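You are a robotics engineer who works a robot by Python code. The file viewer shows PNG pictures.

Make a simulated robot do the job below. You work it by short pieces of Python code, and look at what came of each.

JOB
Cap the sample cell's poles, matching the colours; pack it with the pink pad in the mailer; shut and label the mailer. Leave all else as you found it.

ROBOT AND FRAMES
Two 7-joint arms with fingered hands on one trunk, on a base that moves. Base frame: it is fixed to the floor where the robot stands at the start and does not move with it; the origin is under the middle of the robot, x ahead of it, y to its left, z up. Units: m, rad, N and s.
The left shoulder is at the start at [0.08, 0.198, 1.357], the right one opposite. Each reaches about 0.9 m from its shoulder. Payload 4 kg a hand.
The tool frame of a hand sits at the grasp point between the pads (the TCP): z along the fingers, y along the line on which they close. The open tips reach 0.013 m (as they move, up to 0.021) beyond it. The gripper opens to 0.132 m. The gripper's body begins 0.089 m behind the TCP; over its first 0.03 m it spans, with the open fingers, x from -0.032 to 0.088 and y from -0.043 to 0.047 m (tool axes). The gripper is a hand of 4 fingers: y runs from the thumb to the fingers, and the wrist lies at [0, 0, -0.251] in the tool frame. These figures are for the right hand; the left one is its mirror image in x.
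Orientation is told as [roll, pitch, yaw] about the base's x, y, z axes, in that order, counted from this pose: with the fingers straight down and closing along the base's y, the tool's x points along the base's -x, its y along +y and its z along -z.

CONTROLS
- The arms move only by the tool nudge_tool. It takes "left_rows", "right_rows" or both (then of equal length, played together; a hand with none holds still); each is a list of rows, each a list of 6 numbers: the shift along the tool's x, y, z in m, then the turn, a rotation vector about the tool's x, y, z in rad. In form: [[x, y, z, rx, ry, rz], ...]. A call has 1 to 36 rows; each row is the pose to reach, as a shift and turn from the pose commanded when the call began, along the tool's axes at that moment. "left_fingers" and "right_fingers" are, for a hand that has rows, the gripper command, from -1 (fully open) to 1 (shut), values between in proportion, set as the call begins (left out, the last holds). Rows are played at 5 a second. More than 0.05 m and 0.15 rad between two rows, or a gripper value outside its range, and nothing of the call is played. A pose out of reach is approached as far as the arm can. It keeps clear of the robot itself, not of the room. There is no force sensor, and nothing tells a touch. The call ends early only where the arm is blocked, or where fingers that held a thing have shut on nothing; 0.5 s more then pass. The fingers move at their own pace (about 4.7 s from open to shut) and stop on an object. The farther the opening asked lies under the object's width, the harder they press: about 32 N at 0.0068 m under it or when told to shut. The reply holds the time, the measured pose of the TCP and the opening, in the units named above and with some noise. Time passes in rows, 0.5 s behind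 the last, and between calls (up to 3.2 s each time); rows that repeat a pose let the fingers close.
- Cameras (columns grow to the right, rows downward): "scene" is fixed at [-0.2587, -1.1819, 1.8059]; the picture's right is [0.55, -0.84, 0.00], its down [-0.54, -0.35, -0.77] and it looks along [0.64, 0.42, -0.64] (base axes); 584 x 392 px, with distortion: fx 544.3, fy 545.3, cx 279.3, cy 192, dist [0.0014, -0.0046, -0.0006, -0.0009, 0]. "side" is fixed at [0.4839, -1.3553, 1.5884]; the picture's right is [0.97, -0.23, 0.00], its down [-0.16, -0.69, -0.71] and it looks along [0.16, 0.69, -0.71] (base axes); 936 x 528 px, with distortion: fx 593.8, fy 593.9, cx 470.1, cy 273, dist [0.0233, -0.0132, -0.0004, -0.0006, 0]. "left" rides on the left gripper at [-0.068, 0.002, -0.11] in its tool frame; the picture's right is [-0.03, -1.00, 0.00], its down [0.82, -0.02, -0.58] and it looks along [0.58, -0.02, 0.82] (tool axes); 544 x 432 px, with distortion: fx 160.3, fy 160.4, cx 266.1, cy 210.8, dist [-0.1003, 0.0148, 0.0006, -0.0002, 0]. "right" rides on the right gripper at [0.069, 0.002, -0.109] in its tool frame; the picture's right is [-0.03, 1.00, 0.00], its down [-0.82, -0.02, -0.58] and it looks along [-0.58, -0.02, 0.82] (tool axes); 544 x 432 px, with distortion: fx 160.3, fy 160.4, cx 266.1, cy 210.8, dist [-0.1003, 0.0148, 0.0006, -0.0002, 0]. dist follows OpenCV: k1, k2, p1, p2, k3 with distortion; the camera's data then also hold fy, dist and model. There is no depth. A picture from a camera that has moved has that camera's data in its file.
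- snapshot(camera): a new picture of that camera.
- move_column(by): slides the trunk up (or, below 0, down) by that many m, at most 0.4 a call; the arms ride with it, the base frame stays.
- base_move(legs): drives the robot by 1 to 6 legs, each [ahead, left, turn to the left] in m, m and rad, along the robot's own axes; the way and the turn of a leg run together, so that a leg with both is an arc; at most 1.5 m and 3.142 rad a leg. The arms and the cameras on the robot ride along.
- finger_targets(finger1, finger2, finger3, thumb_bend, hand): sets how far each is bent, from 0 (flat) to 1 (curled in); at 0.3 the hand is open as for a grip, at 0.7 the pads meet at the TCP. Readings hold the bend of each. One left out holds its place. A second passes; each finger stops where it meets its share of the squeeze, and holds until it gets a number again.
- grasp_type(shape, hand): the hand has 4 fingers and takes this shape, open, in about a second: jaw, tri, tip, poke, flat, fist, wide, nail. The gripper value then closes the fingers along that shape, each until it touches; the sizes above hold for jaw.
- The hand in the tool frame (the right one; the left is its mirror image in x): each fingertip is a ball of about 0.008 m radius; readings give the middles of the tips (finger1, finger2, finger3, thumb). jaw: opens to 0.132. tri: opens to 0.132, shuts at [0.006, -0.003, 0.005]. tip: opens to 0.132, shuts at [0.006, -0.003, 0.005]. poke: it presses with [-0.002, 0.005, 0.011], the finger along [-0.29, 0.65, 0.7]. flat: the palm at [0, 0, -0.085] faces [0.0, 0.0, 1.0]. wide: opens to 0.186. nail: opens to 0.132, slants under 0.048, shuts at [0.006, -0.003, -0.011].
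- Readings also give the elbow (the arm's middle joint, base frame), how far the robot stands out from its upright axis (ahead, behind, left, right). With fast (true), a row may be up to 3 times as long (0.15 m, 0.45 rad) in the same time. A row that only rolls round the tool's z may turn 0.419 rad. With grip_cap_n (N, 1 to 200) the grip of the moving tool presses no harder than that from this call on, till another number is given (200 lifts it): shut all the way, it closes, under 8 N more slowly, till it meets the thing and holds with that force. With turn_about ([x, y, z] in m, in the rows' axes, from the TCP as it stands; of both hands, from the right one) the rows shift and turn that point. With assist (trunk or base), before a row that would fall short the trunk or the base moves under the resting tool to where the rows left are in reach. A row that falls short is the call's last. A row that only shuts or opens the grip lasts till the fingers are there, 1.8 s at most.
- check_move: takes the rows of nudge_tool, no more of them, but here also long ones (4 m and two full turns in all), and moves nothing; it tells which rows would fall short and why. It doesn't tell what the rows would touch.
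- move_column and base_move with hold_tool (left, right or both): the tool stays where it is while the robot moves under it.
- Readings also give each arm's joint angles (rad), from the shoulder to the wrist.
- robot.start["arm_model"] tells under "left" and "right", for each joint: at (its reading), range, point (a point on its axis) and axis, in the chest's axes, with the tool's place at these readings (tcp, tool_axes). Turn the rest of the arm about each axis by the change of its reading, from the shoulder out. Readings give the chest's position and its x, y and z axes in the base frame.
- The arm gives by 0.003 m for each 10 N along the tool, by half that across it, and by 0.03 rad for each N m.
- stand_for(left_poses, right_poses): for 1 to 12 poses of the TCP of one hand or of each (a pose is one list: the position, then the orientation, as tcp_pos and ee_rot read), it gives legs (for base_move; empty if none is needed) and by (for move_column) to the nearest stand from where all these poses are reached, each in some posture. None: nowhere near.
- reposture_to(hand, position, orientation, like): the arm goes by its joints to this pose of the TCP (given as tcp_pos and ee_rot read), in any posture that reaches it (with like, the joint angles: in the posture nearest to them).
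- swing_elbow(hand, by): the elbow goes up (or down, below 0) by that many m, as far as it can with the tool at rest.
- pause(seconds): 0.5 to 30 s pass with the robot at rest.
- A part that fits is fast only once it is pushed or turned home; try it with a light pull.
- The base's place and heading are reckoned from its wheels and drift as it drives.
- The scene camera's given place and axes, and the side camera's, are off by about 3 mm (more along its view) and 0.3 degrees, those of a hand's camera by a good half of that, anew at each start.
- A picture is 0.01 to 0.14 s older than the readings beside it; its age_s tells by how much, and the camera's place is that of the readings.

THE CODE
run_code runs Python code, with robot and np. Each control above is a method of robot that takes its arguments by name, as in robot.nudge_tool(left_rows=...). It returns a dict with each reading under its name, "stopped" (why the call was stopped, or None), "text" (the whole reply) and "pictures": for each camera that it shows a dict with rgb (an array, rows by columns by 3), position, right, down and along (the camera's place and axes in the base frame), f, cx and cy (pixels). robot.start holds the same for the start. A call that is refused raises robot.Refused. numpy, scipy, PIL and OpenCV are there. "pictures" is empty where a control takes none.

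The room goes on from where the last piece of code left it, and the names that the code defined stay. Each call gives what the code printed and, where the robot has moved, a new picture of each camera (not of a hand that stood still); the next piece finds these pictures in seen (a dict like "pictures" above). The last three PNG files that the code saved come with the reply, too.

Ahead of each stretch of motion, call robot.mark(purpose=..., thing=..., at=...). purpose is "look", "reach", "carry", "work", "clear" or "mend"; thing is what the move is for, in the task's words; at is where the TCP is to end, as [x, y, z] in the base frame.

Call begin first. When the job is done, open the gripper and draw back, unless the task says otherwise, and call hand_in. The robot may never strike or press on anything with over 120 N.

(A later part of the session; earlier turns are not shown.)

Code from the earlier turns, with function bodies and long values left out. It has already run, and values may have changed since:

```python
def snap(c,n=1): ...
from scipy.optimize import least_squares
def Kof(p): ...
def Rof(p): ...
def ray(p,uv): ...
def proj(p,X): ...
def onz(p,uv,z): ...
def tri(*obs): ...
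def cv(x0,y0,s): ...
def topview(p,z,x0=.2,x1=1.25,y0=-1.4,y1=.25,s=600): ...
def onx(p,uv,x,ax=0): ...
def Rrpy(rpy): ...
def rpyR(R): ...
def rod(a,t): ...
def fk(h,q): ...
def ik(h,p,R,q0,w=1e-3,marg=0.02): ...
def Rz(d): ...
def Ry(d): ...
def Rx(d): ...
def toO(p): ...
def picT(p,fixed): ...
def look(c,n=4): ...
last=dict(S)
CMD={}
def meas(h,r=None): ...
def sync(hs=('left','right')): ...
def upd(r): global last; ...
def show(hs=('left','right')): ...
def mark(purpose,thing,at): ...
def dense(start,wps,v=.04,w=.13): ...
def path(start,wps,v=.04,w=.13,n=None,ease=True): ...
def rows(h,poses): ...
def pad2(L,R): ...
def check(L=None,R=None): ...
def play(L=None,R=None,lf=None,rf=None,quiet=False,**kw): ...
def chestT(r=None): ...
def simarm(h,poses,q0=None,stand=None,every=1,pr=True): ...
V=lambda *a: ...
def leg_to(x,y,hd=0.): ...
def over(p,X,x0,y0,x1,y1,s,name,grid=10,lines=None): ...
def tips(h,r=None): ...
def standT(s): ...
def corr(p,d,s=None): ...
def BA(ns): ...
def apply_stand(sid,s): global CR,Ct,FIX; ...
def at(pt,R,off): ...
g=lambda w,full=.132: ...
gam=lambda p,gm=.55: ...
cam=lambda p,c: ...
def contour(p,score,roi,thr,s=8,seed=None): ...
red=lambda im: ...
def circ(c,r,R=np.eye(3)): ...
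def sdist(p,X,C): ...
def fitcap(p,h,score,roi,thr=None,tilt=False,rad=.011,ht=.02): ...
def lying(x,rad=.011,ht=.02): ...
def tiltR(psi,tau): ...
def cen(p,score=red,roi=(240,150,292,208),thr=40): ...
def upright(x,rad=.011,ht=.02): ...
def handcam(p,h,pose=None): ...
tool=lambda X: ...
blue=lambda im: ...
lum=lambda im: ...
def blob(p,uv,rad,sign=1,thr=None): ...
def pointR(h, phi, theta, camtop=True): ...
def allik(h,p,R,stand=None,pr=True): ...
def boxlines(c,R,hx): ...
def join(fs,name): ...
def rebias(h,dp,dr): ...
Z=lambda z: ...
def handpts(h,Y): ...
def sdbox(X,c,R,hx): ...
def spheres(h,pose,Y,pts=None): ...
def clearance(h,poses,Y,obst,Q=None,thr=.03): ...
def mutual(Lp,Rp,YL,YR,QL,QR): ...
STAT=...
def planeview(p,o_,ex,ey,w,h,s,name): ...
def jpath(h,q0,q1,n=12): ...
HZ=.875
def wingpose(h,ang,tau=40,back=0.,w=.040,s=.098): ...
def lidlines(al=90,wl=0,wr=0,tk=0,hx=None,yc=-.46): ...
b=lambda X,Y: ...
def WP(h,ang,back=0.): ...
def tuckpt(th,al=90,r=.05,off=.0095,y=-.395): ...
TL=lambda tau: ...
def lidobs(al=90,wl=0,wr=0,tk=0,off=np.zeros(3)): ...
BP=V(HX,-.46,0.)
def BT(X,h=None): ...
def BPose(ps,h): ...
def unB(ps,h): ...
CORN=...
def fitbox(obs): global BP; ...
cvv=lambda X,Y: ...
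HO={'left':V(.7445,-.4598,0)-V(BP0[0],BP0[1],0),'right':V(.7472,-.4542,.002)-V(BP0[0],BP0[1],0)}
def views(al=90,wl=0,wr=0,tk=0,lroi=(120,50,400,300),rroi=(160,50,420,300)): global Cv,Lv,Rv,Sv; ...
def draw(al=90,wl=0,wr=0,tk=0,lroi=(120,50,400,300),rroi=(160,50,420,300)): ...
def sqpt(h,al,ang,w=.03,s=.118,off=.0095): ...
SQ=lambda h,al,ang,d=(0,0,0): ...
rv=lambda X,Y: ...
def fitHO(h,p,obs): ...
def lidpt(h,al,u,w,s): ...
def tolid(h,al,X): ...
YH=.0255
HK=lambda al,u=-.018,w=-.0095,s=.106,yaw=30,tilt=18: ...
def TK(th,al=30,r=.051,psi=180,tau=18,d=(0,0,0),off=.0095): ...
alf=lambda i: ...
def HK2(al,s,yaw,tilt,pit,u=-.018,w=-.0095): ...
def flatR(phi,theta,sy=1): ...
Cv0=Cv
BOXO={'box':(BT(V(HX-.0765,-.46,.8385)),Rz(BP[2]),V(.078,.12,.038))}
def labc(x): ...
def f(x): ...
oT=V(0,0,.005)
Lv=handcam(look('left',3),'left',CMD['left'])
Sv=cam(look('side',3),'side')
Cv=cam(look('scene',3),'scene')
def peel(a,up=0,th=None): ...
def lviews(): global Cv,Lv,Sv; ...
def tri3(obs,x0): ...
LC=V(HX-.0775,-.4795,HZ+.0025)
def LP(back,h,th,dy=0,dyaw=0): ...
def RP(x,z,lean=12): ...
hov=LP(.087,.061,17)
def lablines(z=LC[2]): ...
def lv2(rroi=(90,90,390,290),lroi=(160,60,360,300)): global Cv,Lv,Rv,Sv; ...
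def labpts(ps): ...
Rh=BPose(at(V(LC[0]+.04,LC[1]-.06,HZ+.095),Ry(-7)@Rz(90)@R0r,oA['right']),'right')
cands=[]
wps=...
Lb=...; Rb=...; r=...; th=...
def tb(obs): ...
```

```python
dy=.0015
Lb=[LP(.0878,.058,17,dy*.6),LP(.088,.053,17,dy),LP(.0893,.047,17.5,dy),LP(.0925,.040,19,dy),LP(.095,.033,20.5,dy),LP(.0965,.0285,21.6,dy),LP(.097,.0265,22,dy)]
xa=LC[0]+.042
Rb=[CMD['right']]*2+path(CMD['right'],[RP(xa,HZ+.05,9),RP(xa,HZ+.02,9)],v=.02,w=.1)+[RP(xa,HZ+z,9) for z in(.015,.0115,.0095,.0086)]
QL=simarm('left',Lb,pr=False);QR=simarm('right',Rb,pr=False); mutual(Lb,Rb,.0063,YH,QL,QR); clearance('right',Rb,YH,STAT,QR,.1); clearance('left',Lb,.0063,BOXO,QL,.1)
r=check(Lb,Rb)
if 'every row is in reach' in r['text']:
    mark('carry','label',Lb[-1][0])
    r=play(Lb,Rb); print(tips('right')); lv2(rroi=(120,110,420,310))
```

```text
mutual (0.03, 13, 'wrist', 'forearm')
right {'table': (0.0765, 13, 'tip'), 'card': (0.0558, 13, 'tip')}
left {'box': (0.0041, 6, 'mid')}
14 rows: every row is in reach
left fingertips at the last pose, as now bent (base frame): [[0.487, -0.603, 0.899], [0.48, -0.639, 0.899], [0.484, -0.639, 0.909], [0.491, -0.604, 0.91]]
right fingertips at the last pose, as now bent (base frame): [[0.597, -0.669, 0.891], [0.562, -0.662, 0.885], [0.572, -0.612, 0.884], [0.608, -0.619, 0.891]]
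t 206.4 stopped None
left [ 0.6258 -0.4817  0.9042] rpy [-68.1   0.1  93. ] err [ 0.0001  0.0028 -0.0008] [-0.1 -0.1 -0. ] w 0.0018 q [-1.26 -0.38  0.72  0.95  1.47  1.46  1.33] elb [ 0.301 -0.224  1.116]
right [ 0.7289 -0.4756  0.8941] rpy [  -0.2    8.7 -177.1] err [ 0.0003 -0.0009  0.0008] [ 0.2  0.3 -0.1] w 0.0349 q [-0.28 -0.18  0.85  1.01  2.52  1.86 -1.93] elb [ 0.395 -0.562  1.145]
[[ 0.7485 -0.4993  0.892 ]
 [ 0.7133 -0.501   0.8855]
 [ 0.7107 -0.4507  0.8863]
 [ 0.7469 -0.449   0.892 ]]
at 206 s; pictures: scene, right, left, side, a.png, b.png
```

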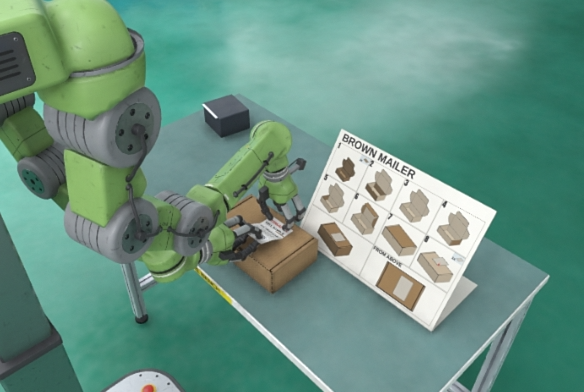

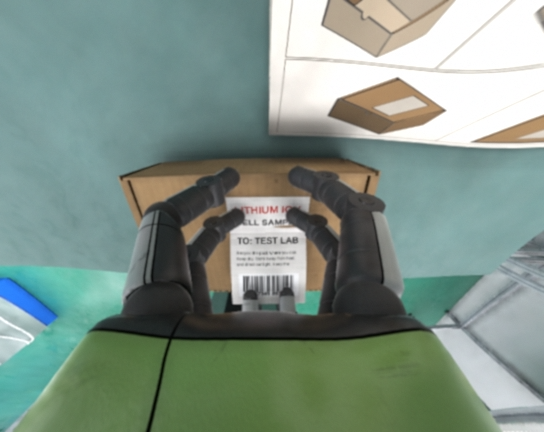

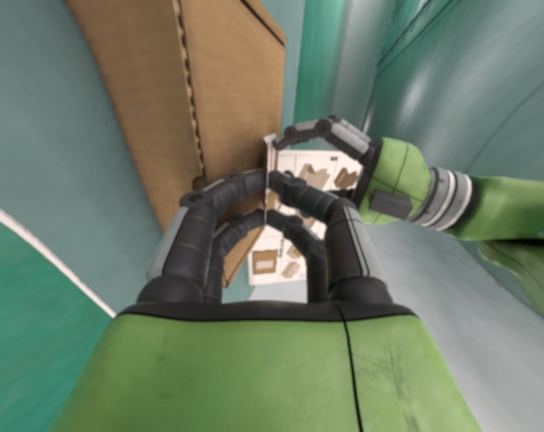

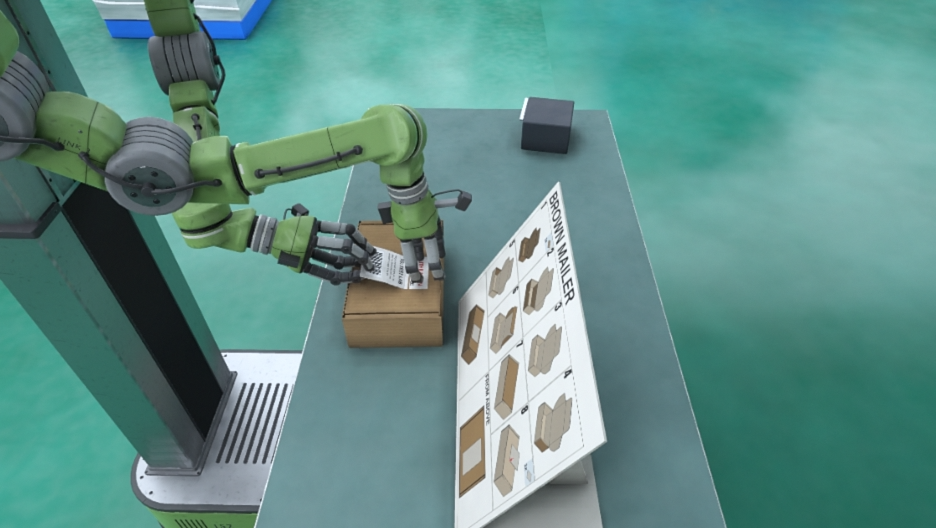

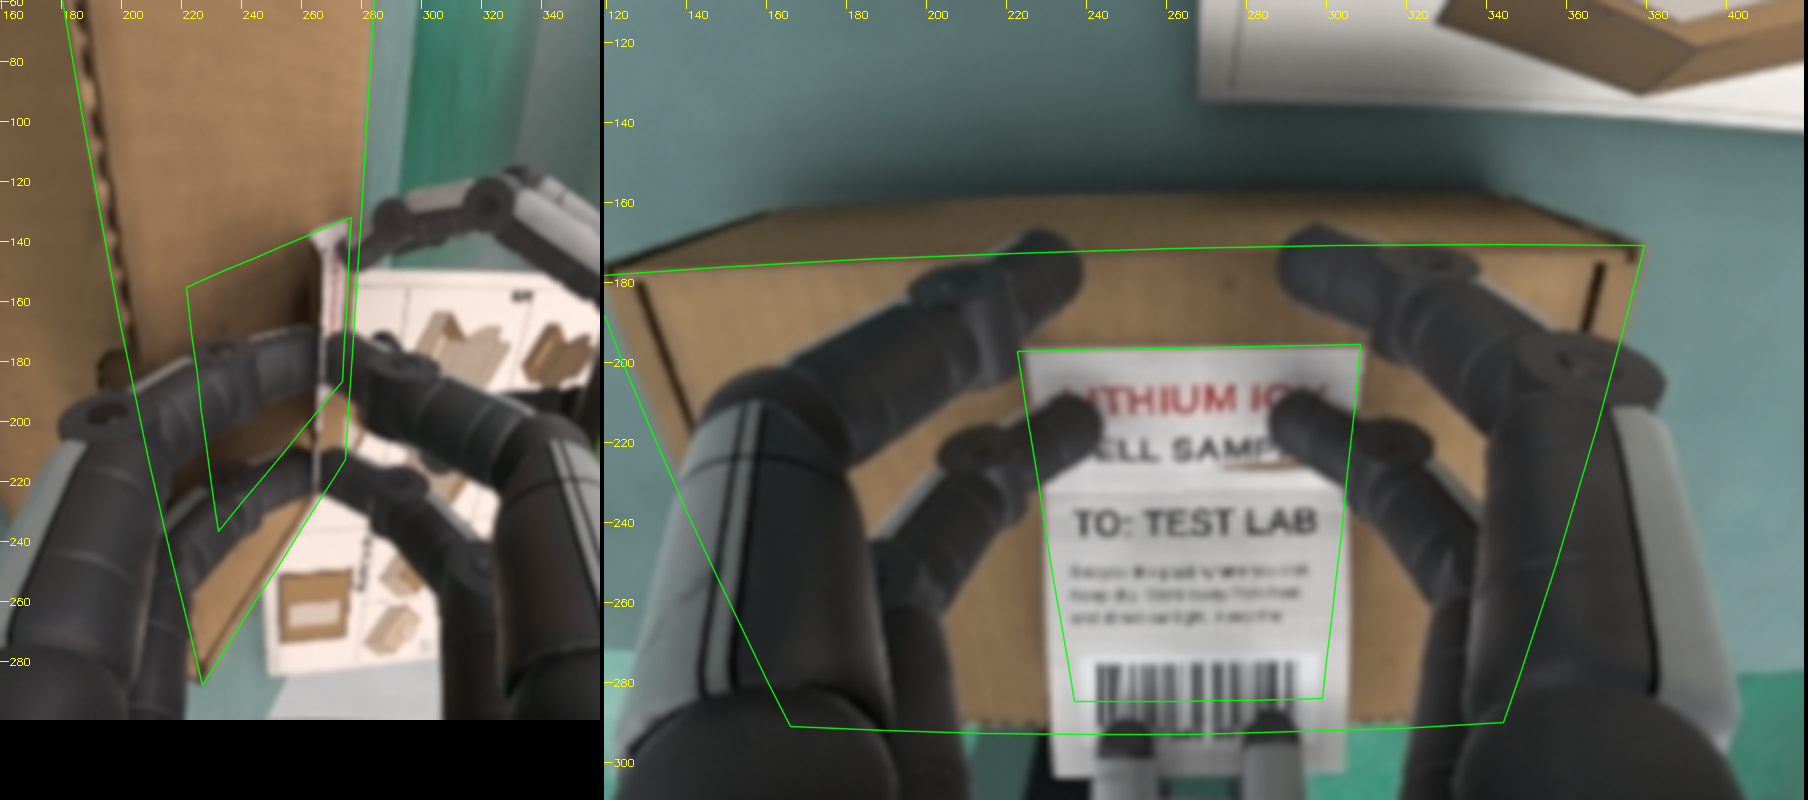

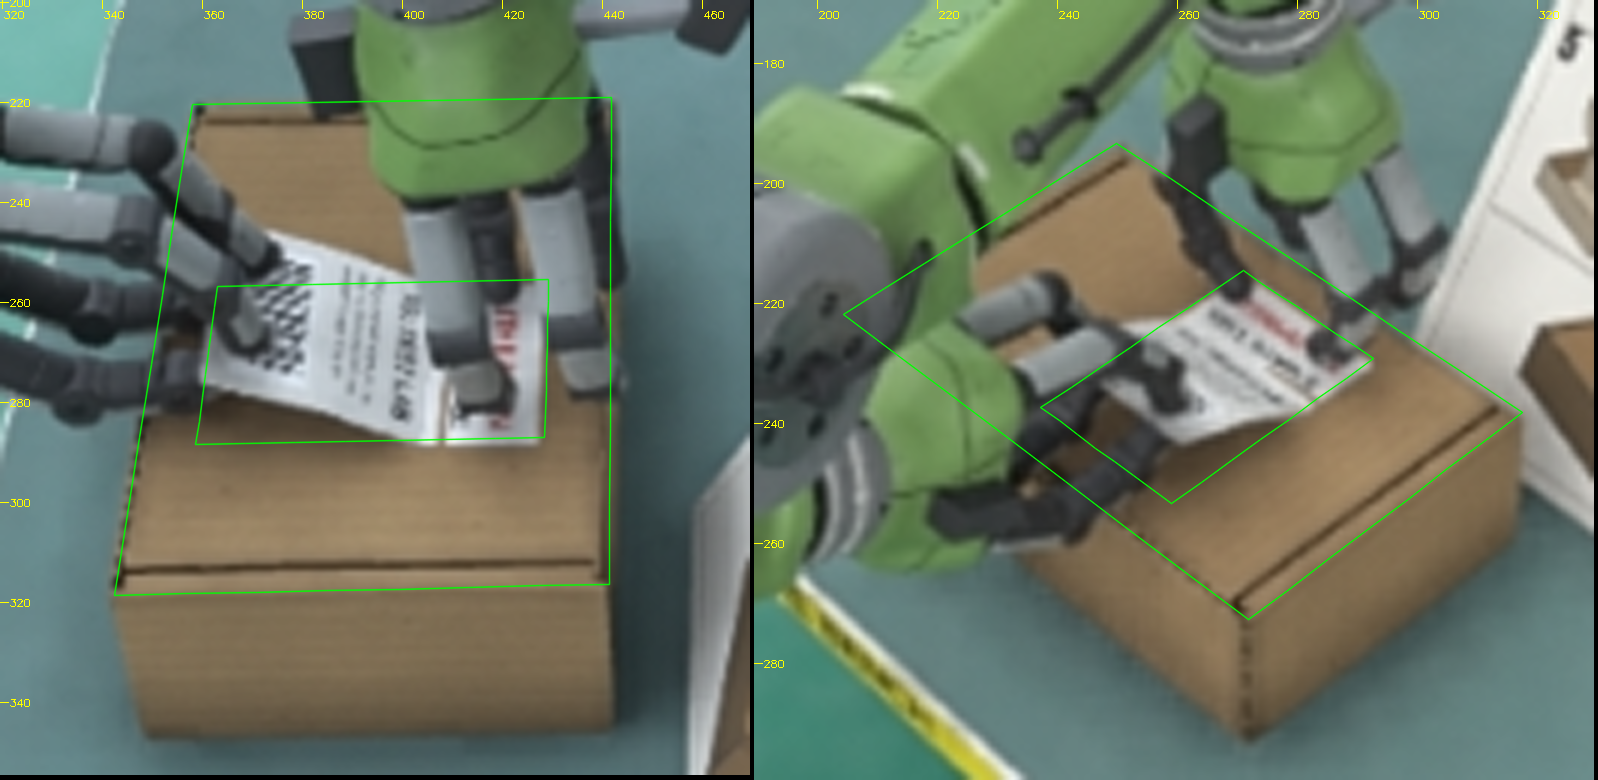

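```python
Lb=[LP(.097,.0295,22,dy),LP(.098,.0345,22,dy),LP(.101,.036,22,dy)]
Lpark=LP(.150,.075,24,.115)
Lb+=path(Lb[-1],[LP(.118,.037,22,dy),LP(.136,.040,22,.006),LP(.147,.055,23,.05),Lpark],v=.018,w=.1)
QL=simarm('left',Lb,every=4);QR=simarm('right',[CMD['right']],pr=False); mutual(Lb,[CMD['right']],.016,YH,QL,QR); clearance('left',Lb[1:],.016,{**BOXO,**STAT},QL[1:],.1)
Rw=[RP(x,HZ+.0086,9) for x in np.linspace(xa,LC[0]-.047,6)]; QW=simarm('right',Rw,every=5); mutual([Lpark],Rw,.016,YH,QL[-1:],QW)
r=check(Lb,None)
if 'every row is in reach' in r['text']:
    mark('clear','label',Lb[-1][0])
    r=play(Lb,None,lf=g(.016,.186)); lv2(rroi=(120,110,420,310))
```

```text
0 e0.000 [-1.25 -0.38  0.73  0.95  1.47  1.46  1.31] elb [ 0.3  -0.23  1.12] wr [ 0.39 -0.5   1.  ]
4 e0.000 [-1.33 -0.42  0.76  0.99  1.45  1.56  1.27] elb [ 0.3  -0.22  1.12] wr [ 0.37 -0.5   1.01]
8 e0.000 [-1.38 -0.67  0.85  1.19  1.46  1.64  1.21] elb [ 0.29 -0.16  1.13] wr [ 0.34 -0.45  1.03]
12 e0.000 [-1.35 -0.9   0.89  1.39  1.48  1.6   1.2 ] elb [ 0.27 -0.1   1.15] wr [ 0.34 -0.39  1.05]
13 e0.000 [-1.34 -0.92  0.9   1.41  1.49  1.59  1.2 ] elb [ 0.27 -0.1   1.15] wr [ 0.34 -0.39  1.06]
mutual (0.023, 2, 'wrist', 'forearm')
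left {'box': (0.0061, 0, 'mid'), 'table': (0.0801, 0, 'prox')}
0 e0.000 [-0.29 -0.17  0.84  1.    2.52  1.85 -1.92] elb [ 0.39 -0.56  1.14] wr [ 0.69 -0.48  1.14]
5 e0.000 [-0.35 -0.52  0.94  1.29  2.49  1.9  -1.88] elb [ 0.31 -0.59  1.13] wr [ 0.6  -0.48  1.14]
mutual (0.04, 5, 'tip', 'prox')
14 rows: every row is in reach
left fingertips at the last pose, as now bent (base frame): [[0.458, -0.481, 0.947], [0.45, -0.517, 0.947], [0.455, -0.518, 0.957], [0.462, -0.482, 0.957]]
t 209.6 stopped None
left [ 0.5666 -0.3728  0.9537] rpy [-66.2   0.3  92.8] err [-0.0003  0.0011  0.    ] [-0.3 -0.2 -0.2] w 0.0143 q [-1.36 -0.92  0.88  1.41  1.48  1.6   1.22] elb [ 0.272 -0.097  1.147]
at 210 s; pictures: scene, left, side, a.png, b.png
```

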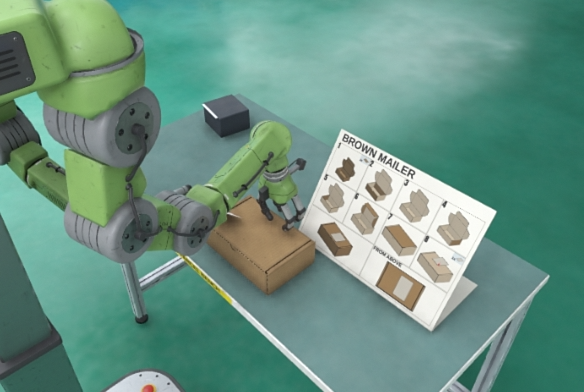

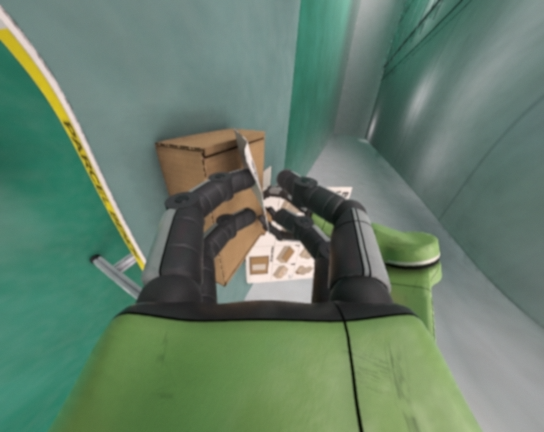

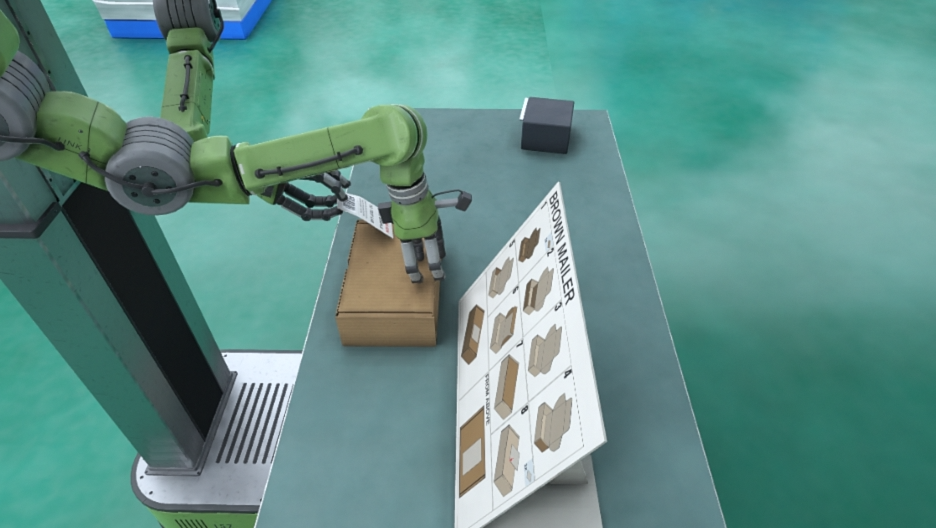

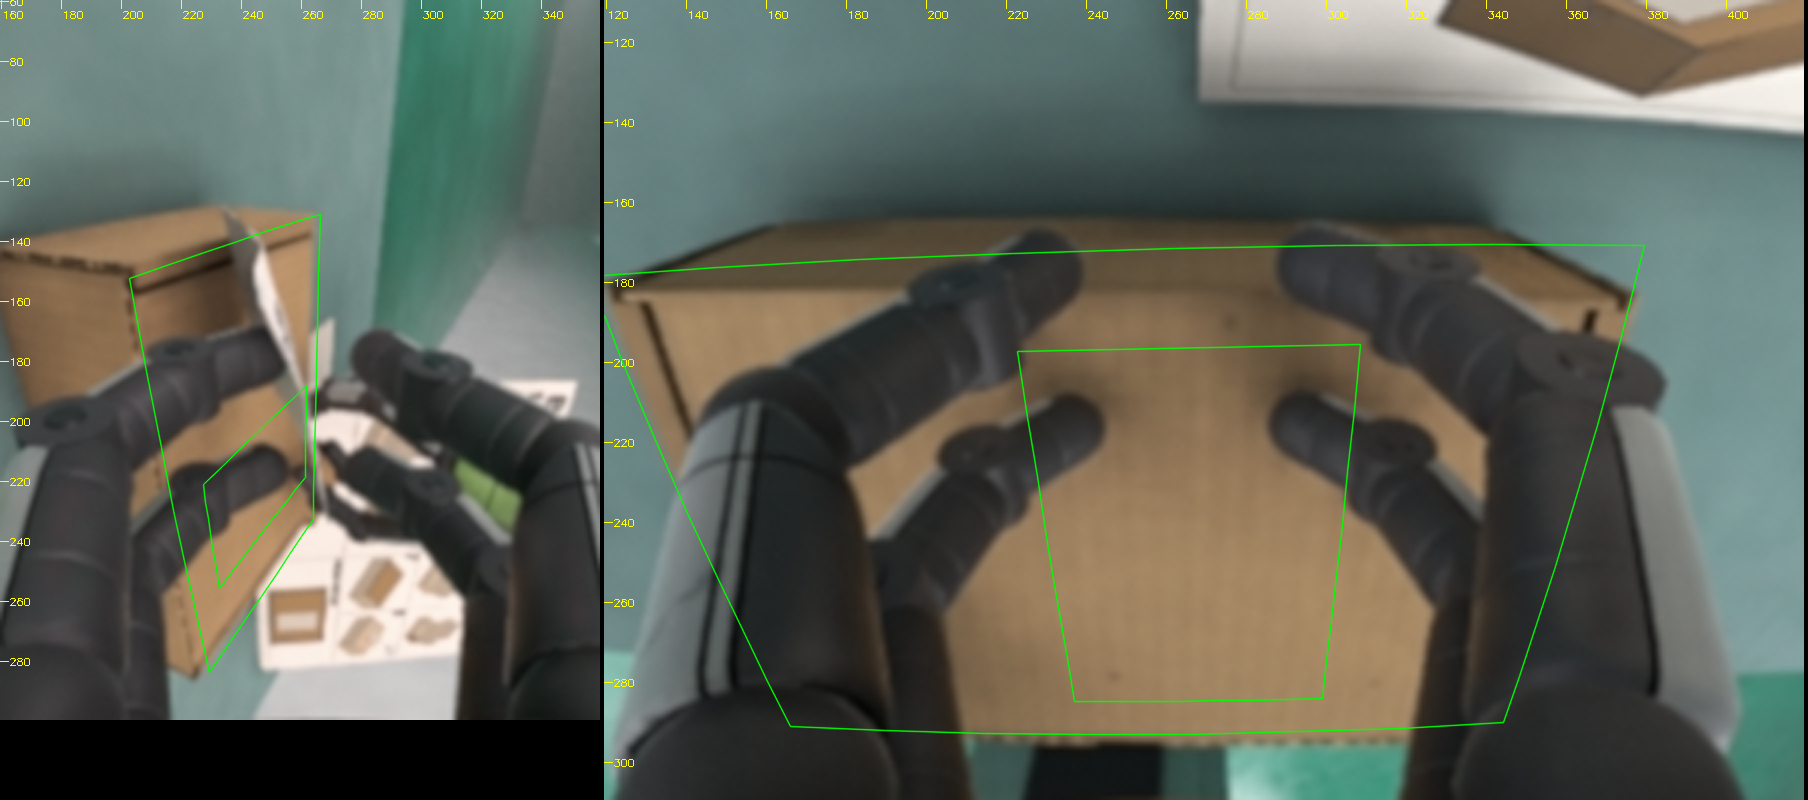

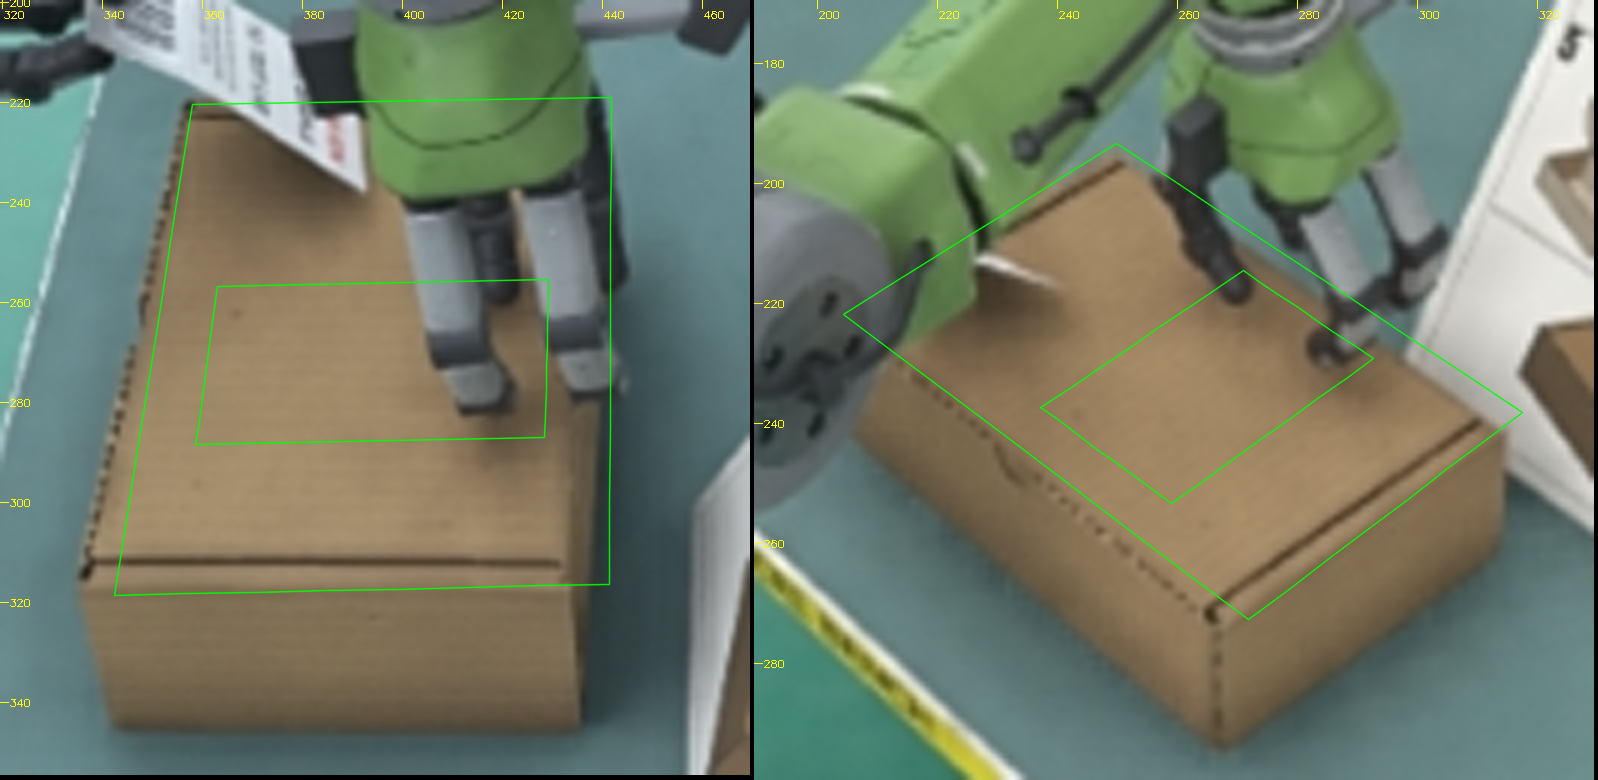

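```python
Lg=dict(Lv); Lg['rgb']=(255*(Lv['rgb']/255.)**.65).astype(np.uint8); over(Lg,None,205,115,325,255,8,'a.png',10)
over(Sv,None,295,155,465,360,6,'b.png',10)
over(Cv,None,195,180,330,305,8,'c.png',10)
print(tips('left'),last['left_fingertips'],last['left_bend']); show()
```

```text
[[ 0.5647 -0.3544  0.9376]
 [ 0.5659 -0.3906  0.9369]
 [ 0.5782 -0.3895  0.966 ]
 [ 0.5763 -0.3544  0.9664]] [[-0.0186, 0.015, 0.0056], [0.0176, 0.0161, 0.0054], [0.0173, -0.0155, 0.005], [-0.0179, -0.016, 0.0046]] [0.65, 0.66, 0.66, 0.66]
t 209.6 stopped None
left [ 0.5666 -0.3728  0.9537] rpy [-66.2   0.3  92.8] err [-0.0003  0.0011  0.    ] [-0.3 -0.2 -0.2] w 0.0143 q [-1.36 -0.92  0.88  1.41  1.48  1.6   1.22] elb [ 0.272 -0.097  1.147]
right [ 0.7278 -0.4759  0.8945] rpy [  -0.2    8.7 -177.1] err [-0.0007 -0.0012  0.0012] [ 0.2  0.3 -0.1] w 0.0356 q [-0.28 -0.18  0.85  1.01  2.52  1.86 -1.92] elb [ 0.395 -0.562  1.145]
at 210 s; pictures: a.png, b.png, c.png
```

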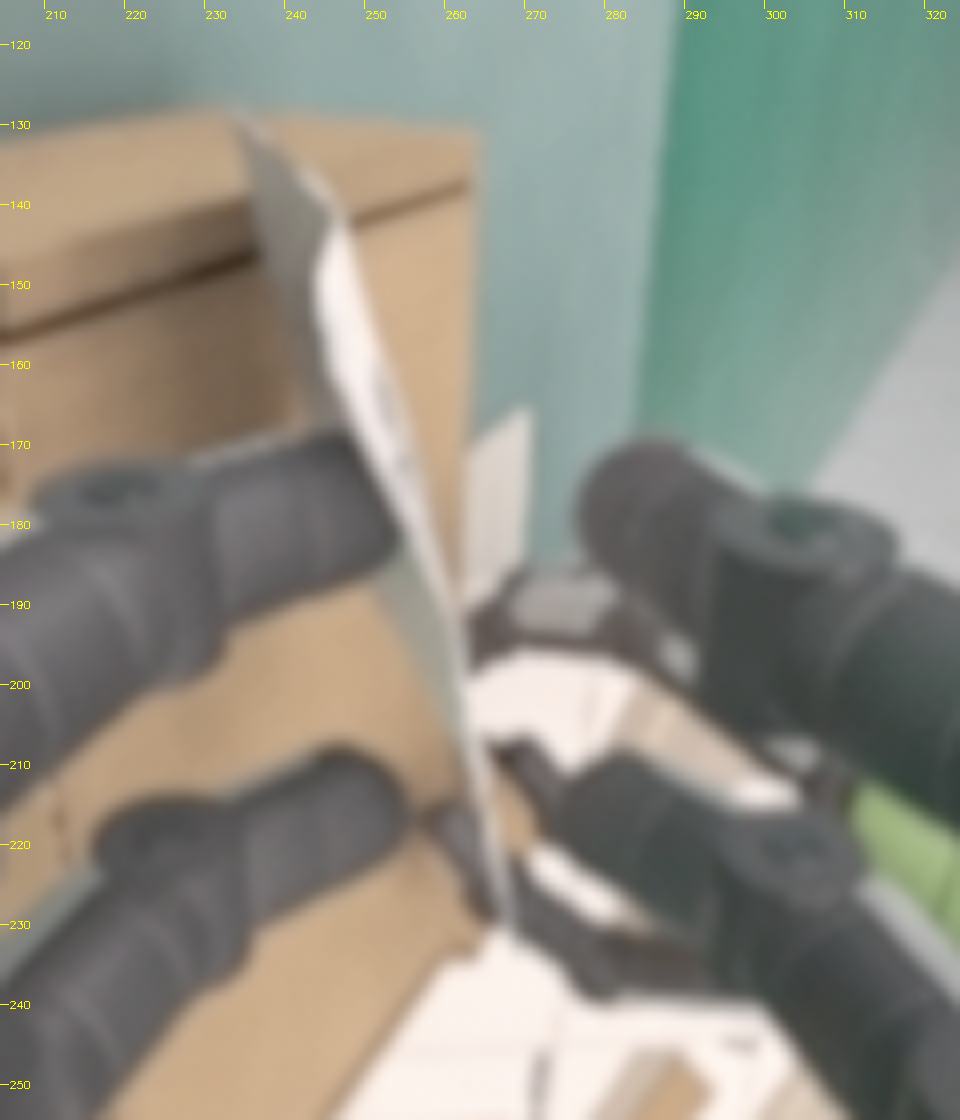

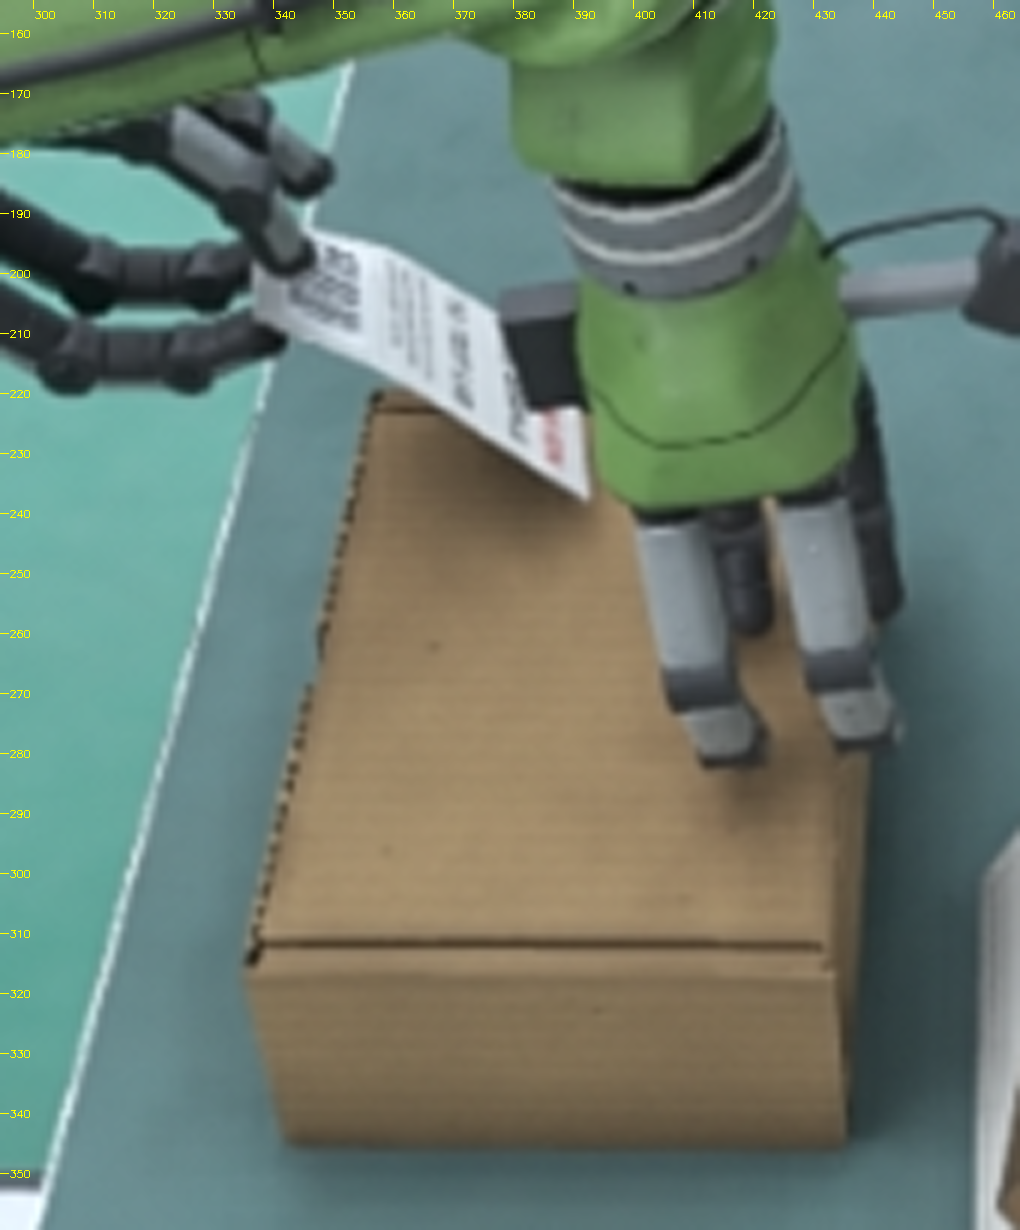

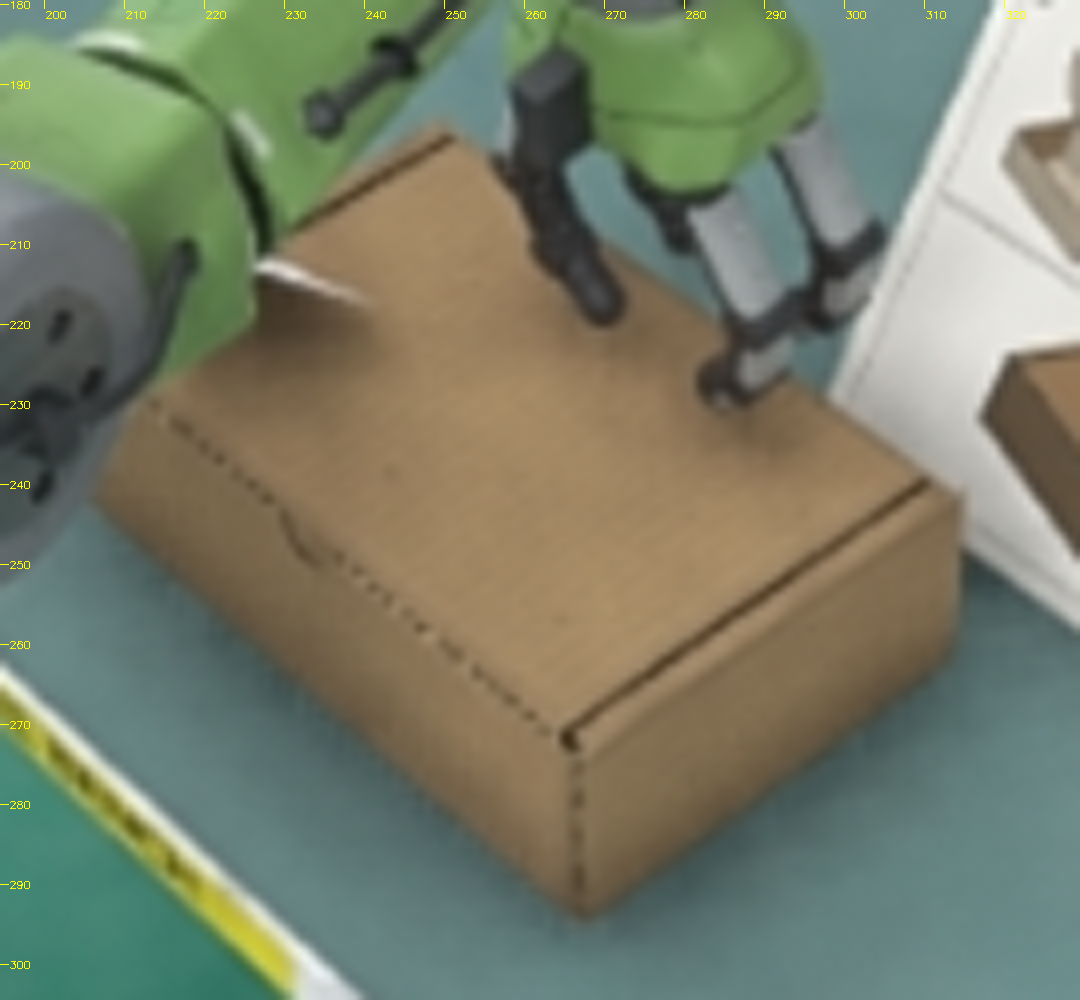

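```python
BP_old=BP.copy()
for k in CORN: print(k,proj(Sv,BT(CORN[k])).round(1),proj(Cv,BT(CORN[k])).round(1))
fitbox([(Sv,'FRb',(341.5,345.5)),(Sv,'BRb',(435.5,345.7)),(Sv,'FRt',(335.3,316.3)),(Sv,'BRt',(433.3,317.2)),(Sv,'FLt',(356.5,219.5)),(Cv,'FRb',(267.2,294.8)),(Cv,'BRb',(313.2,261.3)),(Cv,'BRt',(314.7,241.3)),(Cv,'BLt',(249.3,194.2)),(Cv,'FLb',(206.2,241.8))])
HOs={k:v.copy() for k,v in HO.items()}
fitHO('left',Lv,[('FLt',(203.3,148.7)),('BLt',(264.5,131.3)),('FRt',(224.5,286.3)),('FLb',(156.3,143.3))])
def chain(x,n=4):
    R=Rz(x[3])@Ry(x[4])@Rx(x[5]); p=np.array(x[:3]); out=[p]; a=0; l=.115/n
    for i in range(n):
        if i: a+=x[5+i]
        p=p+R@Ry(a)@V(l,0,0); out.append(p)
    out=np.array(out); return out+R[:,1]*.038,out-R[:,1]*.038,R
ballL=tips('left')[0]-HO['left']
def f(x):
    Lf,Rt,R=chain(x); h=HO['left']
    return np.r_[proj(Lv,Lf[0]+h)-(243.8,149),proj(Lv,Rt[0]+h)-(268,231),proj(Lv,Lf[1]+h)-(247.3,140.5),proj(Lv,Lf[4]+h)-(233.5,128.5),
      1.5*(proj(Sv,Rt[0])-(336.3,207.5)),1.5*(proj(Sv,Rt[4])-(392.7,238.3)),proj(Sv,Lf[1])-(359.5,195.3),proj(Cv,Rt[4])-(241.5,218.3),(x[6]-13)/3,(x[7]-5)/2,(x[8]-1)/1]
s=least_squares(f,V(.56,-.37,.955,0,22,-17,13,5,1),x_scale=[.001]*3+[1]*6); XC=s.x; print(XC.round(4),s.fun.round(1))
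Lf,Rt,Rlab=chain(XC); print(Lf.round(4),Rt.round(4)); print('balls in label frame',((tips('left')-HO['left']-XC[:3])@Rlab).round(4))
print('right ball',tb([(Cv,None,(269.5,216.7)),(Sv,None,(418.5,256.3))]))
ln=[np.vstack([Lf,Rt[::-1],Lf[:1]])]
over(Lg,None,205,115,325,255,6,'t1.png',10,lines=[ln[0]+HO['left']]);over(Sv,None,315,170,425,260,8,'t2.png',10,lines=ln);join(['t1.png','t2.png'],'a.png')
over(Cv0,None,245,255,285,300,12,'t1.png',10);over(Cv,None,245,255,285,300,12,'t2.png',10);join(['t1.png','t2.png'],'b.png')
```

```text
FRb [348.8 347.1] [272.1 293.6]
BRb [442.7 344.9] [316.1 258.9]
FRt [342.3 318.5] [271.9 272.7]
BRt [441.3 316.3] [317.5 238.2]
FLt [357.8 220.3] [204.3 221.8]
FLb [362.7 249.1] [206.7 242.5]
BLt [441.7 218.9] [249.9 193.3]
BLb [442.8 247.6] [250.7 213.7]
[ 0.7363 -0.4605  0.7653] [ 0.4 -0.3 -0.   0.2 -0.2  0.3  0.4  0.1  0.2 -0.6 -0.   0.7  0.3  0.5  0.1 -0.3  0.4 -0.1 -1.2  0.4]
left [ 0.0063 -0.0025 -0.0019] [-1.3 -0.3  1.2  1.1  1.4 -0.2  0.2 -0.3 -0.5]
[  0.5612  -0.3691   0.9466   3.4231  25.8784 -12.3788  12.8156   5.0768   1.0141] [ 0.8  0.2 -2.3 -2.1  0.1 -0.1 -0.1  2.7  1.  -0.9  1.2  0.6 -5.  -2.5  0.6 -0.7 -0.1  0.   0. ]
[[ 0.5555 -0.3323  0.9393]
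 [ 0.5813 -0.3308  0.9268]
 [ 0.6038 -0.3308  0.9089]
 [ 0.6248 -0.3314  0.8892]
 [ 0.6453 -0.3322  0.8692]] [[ 0.567  -0.406   0.954 ]
 [ 0.5928 -0.4044  0.9414]
 [ 0.6154 -0.4045  0.9236]
 [ 0.6363 -0.4051  0.9039]
 [ 0.6569 -0.4059  0.8838]]
balls in label frame [[ 0.0015  0.0185 -0.0033]
 [ 0.0009 -0.0166 -0.0121]
 [-0.0007 -0.0231  0.0188]
 [-0.0007  0.0112  0.0268]]
right ball (array([0.0471, 0.0257, 0.0111]), array([ 0.1,  0.4,  0.1, -0.3]))
at 210 s; pictures: a.png, b.png
```

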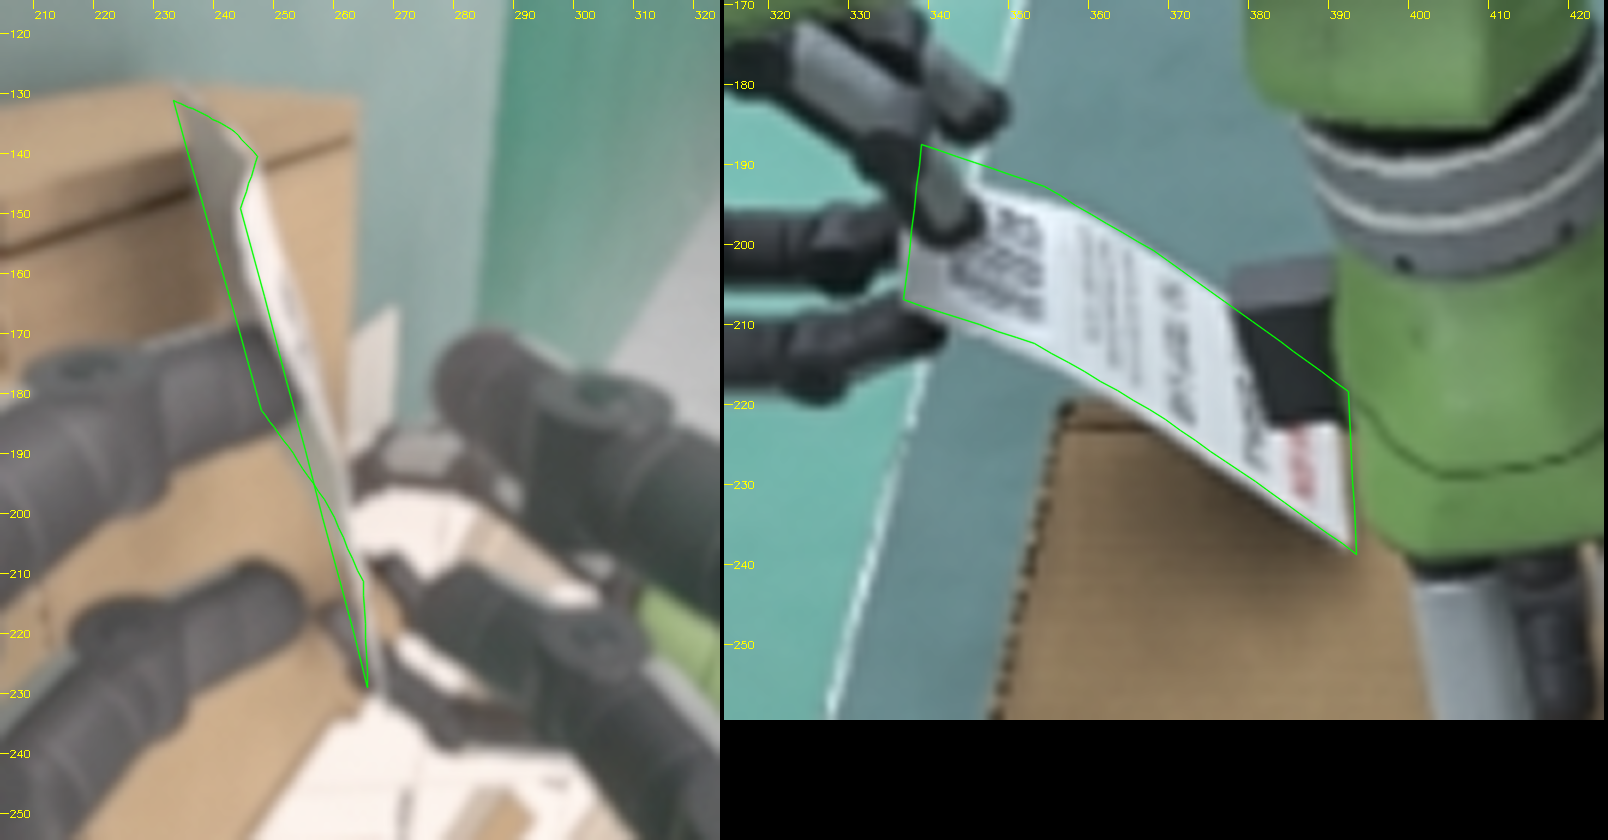

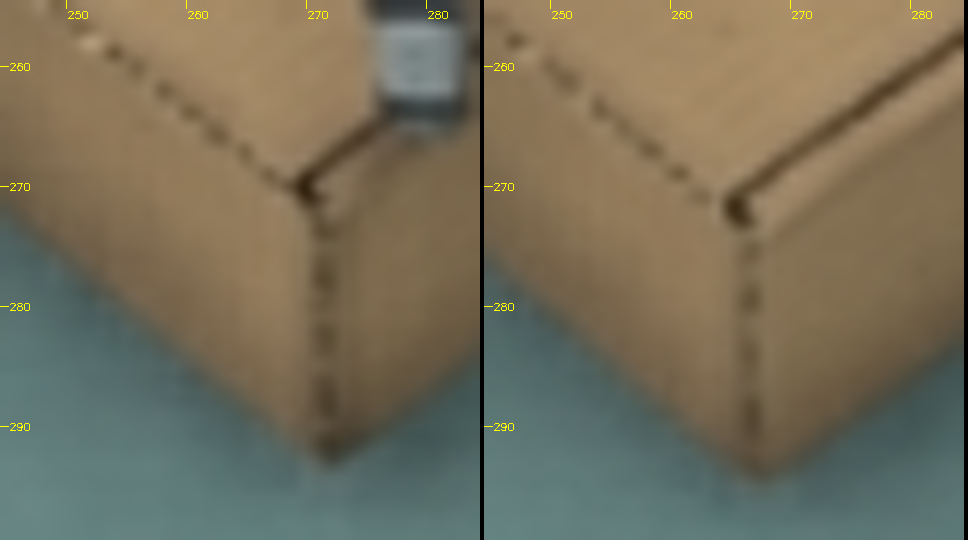

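```python
HO['left']=HOs['left'].copy()
pL,RL_=CMD['left']; tl=np.array([(-.018,.0157,.0053),(.018,.0157,.0053),(.018,-.0157,.005),(-.018,-.0157,.005)]); tw=pL+tl@RL_.T
print(proj(Sv,tw-HO['left']).round(1))
def chain(x,n=3):
    R=Rz(x[3])@Ry(x[4])@Rx(x[5]); p=np.array(x[:3]); out=[p]; a=0; l=.115/n
    for i in range(n):
        if i: a+=x[5+i]
        p=p+R@Ry(a)@V(l,0,0); out.append(p)
    out=np.array(out); return out+R[:,1]*.038,out-R[:,1]*.038,R
def f(x):
    Lf,Rt,R=chain(x); h=x[8:11]
    return np.r_[proj(Lv,Lf[0]+h)-(243.8,149),proj(Lv,Rt[0]+h)-(268,231),proj(Lv,Lf[1]+h)-(247.3,140.5),proj(Lv,Lf[3]+h)-(233.5,128.5),
      1.5*(proj(Sv,Rt[0])-(336.3,207.5)),1.5*(proj(Sv,Rt[3])-(392.7,238.3)),proj(Sv,Lf[1])-(359.5,195.3),proj(Cv,Rt[3])-(241.5,218.3),
      proj(Sv,tw[2]-h)-(343,196.3),proj(Sv,tw[3]-h)-(346,183.2),proj(Sv,tw[1]-h)-(338.5,209.5),(h-HO['left'])/.003,(x[6]-15)/5,(x[7]-4)/2]
s=least_squares(f,np.r_[.56,-.37,.95,0,22,-17,13,5,HO['left']],x_scale=[.001]*3+[1]*5+[.001]*3); XC=s.x; print(XC.round(4),s.fun.round(1))
Lf,Rt,Rlab=chain(XC); print(Lf.round(4),Rt.round(4)); print('balls in label frame',((tw-XC[8:]-XC[:3])@Rlab).round(4))
ln=[np.vstack([Lf,Rt[::-1],Lf[:1]])]
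over(Lg,None,205,115,325,255,6,'t1.png',10,lines=[ln[0]+XC[8:]]);over(Sv,tw-XC[8:],315,170,425,260,8,'t2.png',10,lines=ln);join(['t1.png','t2.png'],'a.png')
```

```text
[[340.6 195.6]
 [338.  208.4]
 [342.8 195. ]
 [345.3 182.3]]
[  0.5601  -0.3694   0.9462   3.7512  27.3175 -12.6171  14.2426   3.989    0.0028  -0.0014   0.0016] [ 0.7  0.8 -1.   0.7 -0.3 -2.5 -0.3  1.7  0.4 -0.5  0.8  0.2 -1.  -0.1  0.2 -0.7 -0.1 -0.  -0.6  0.4 -0.4  0.1  0.   0.2  0.8 -0.2 -0. ]
[[ 0.5539 -0.3327  0.9388]
 [ 0.5878 -0.3305  0.9212]
 [ 0.6167 -0.3306  0.896 ]
 [ 0.6438 -0.3315  0.8689]] [[ 0.5663 -0.4062  0.9535]
 [ 0.6003 -0.404   0.936 ]
 [ 0.6292 -0.4041  0.9107]
 [ 0.6562 -0.405   0.8836]]
balls in label frame [[ 0.007   0.0161 -0.0049]
 [ 0.0066 -0.019  -0.0129]
 [ 0.0045 -0.026   0.0176]
 [ 0.0049  0.0091  0.0257]]
at 210 s; pictures: a.png
```

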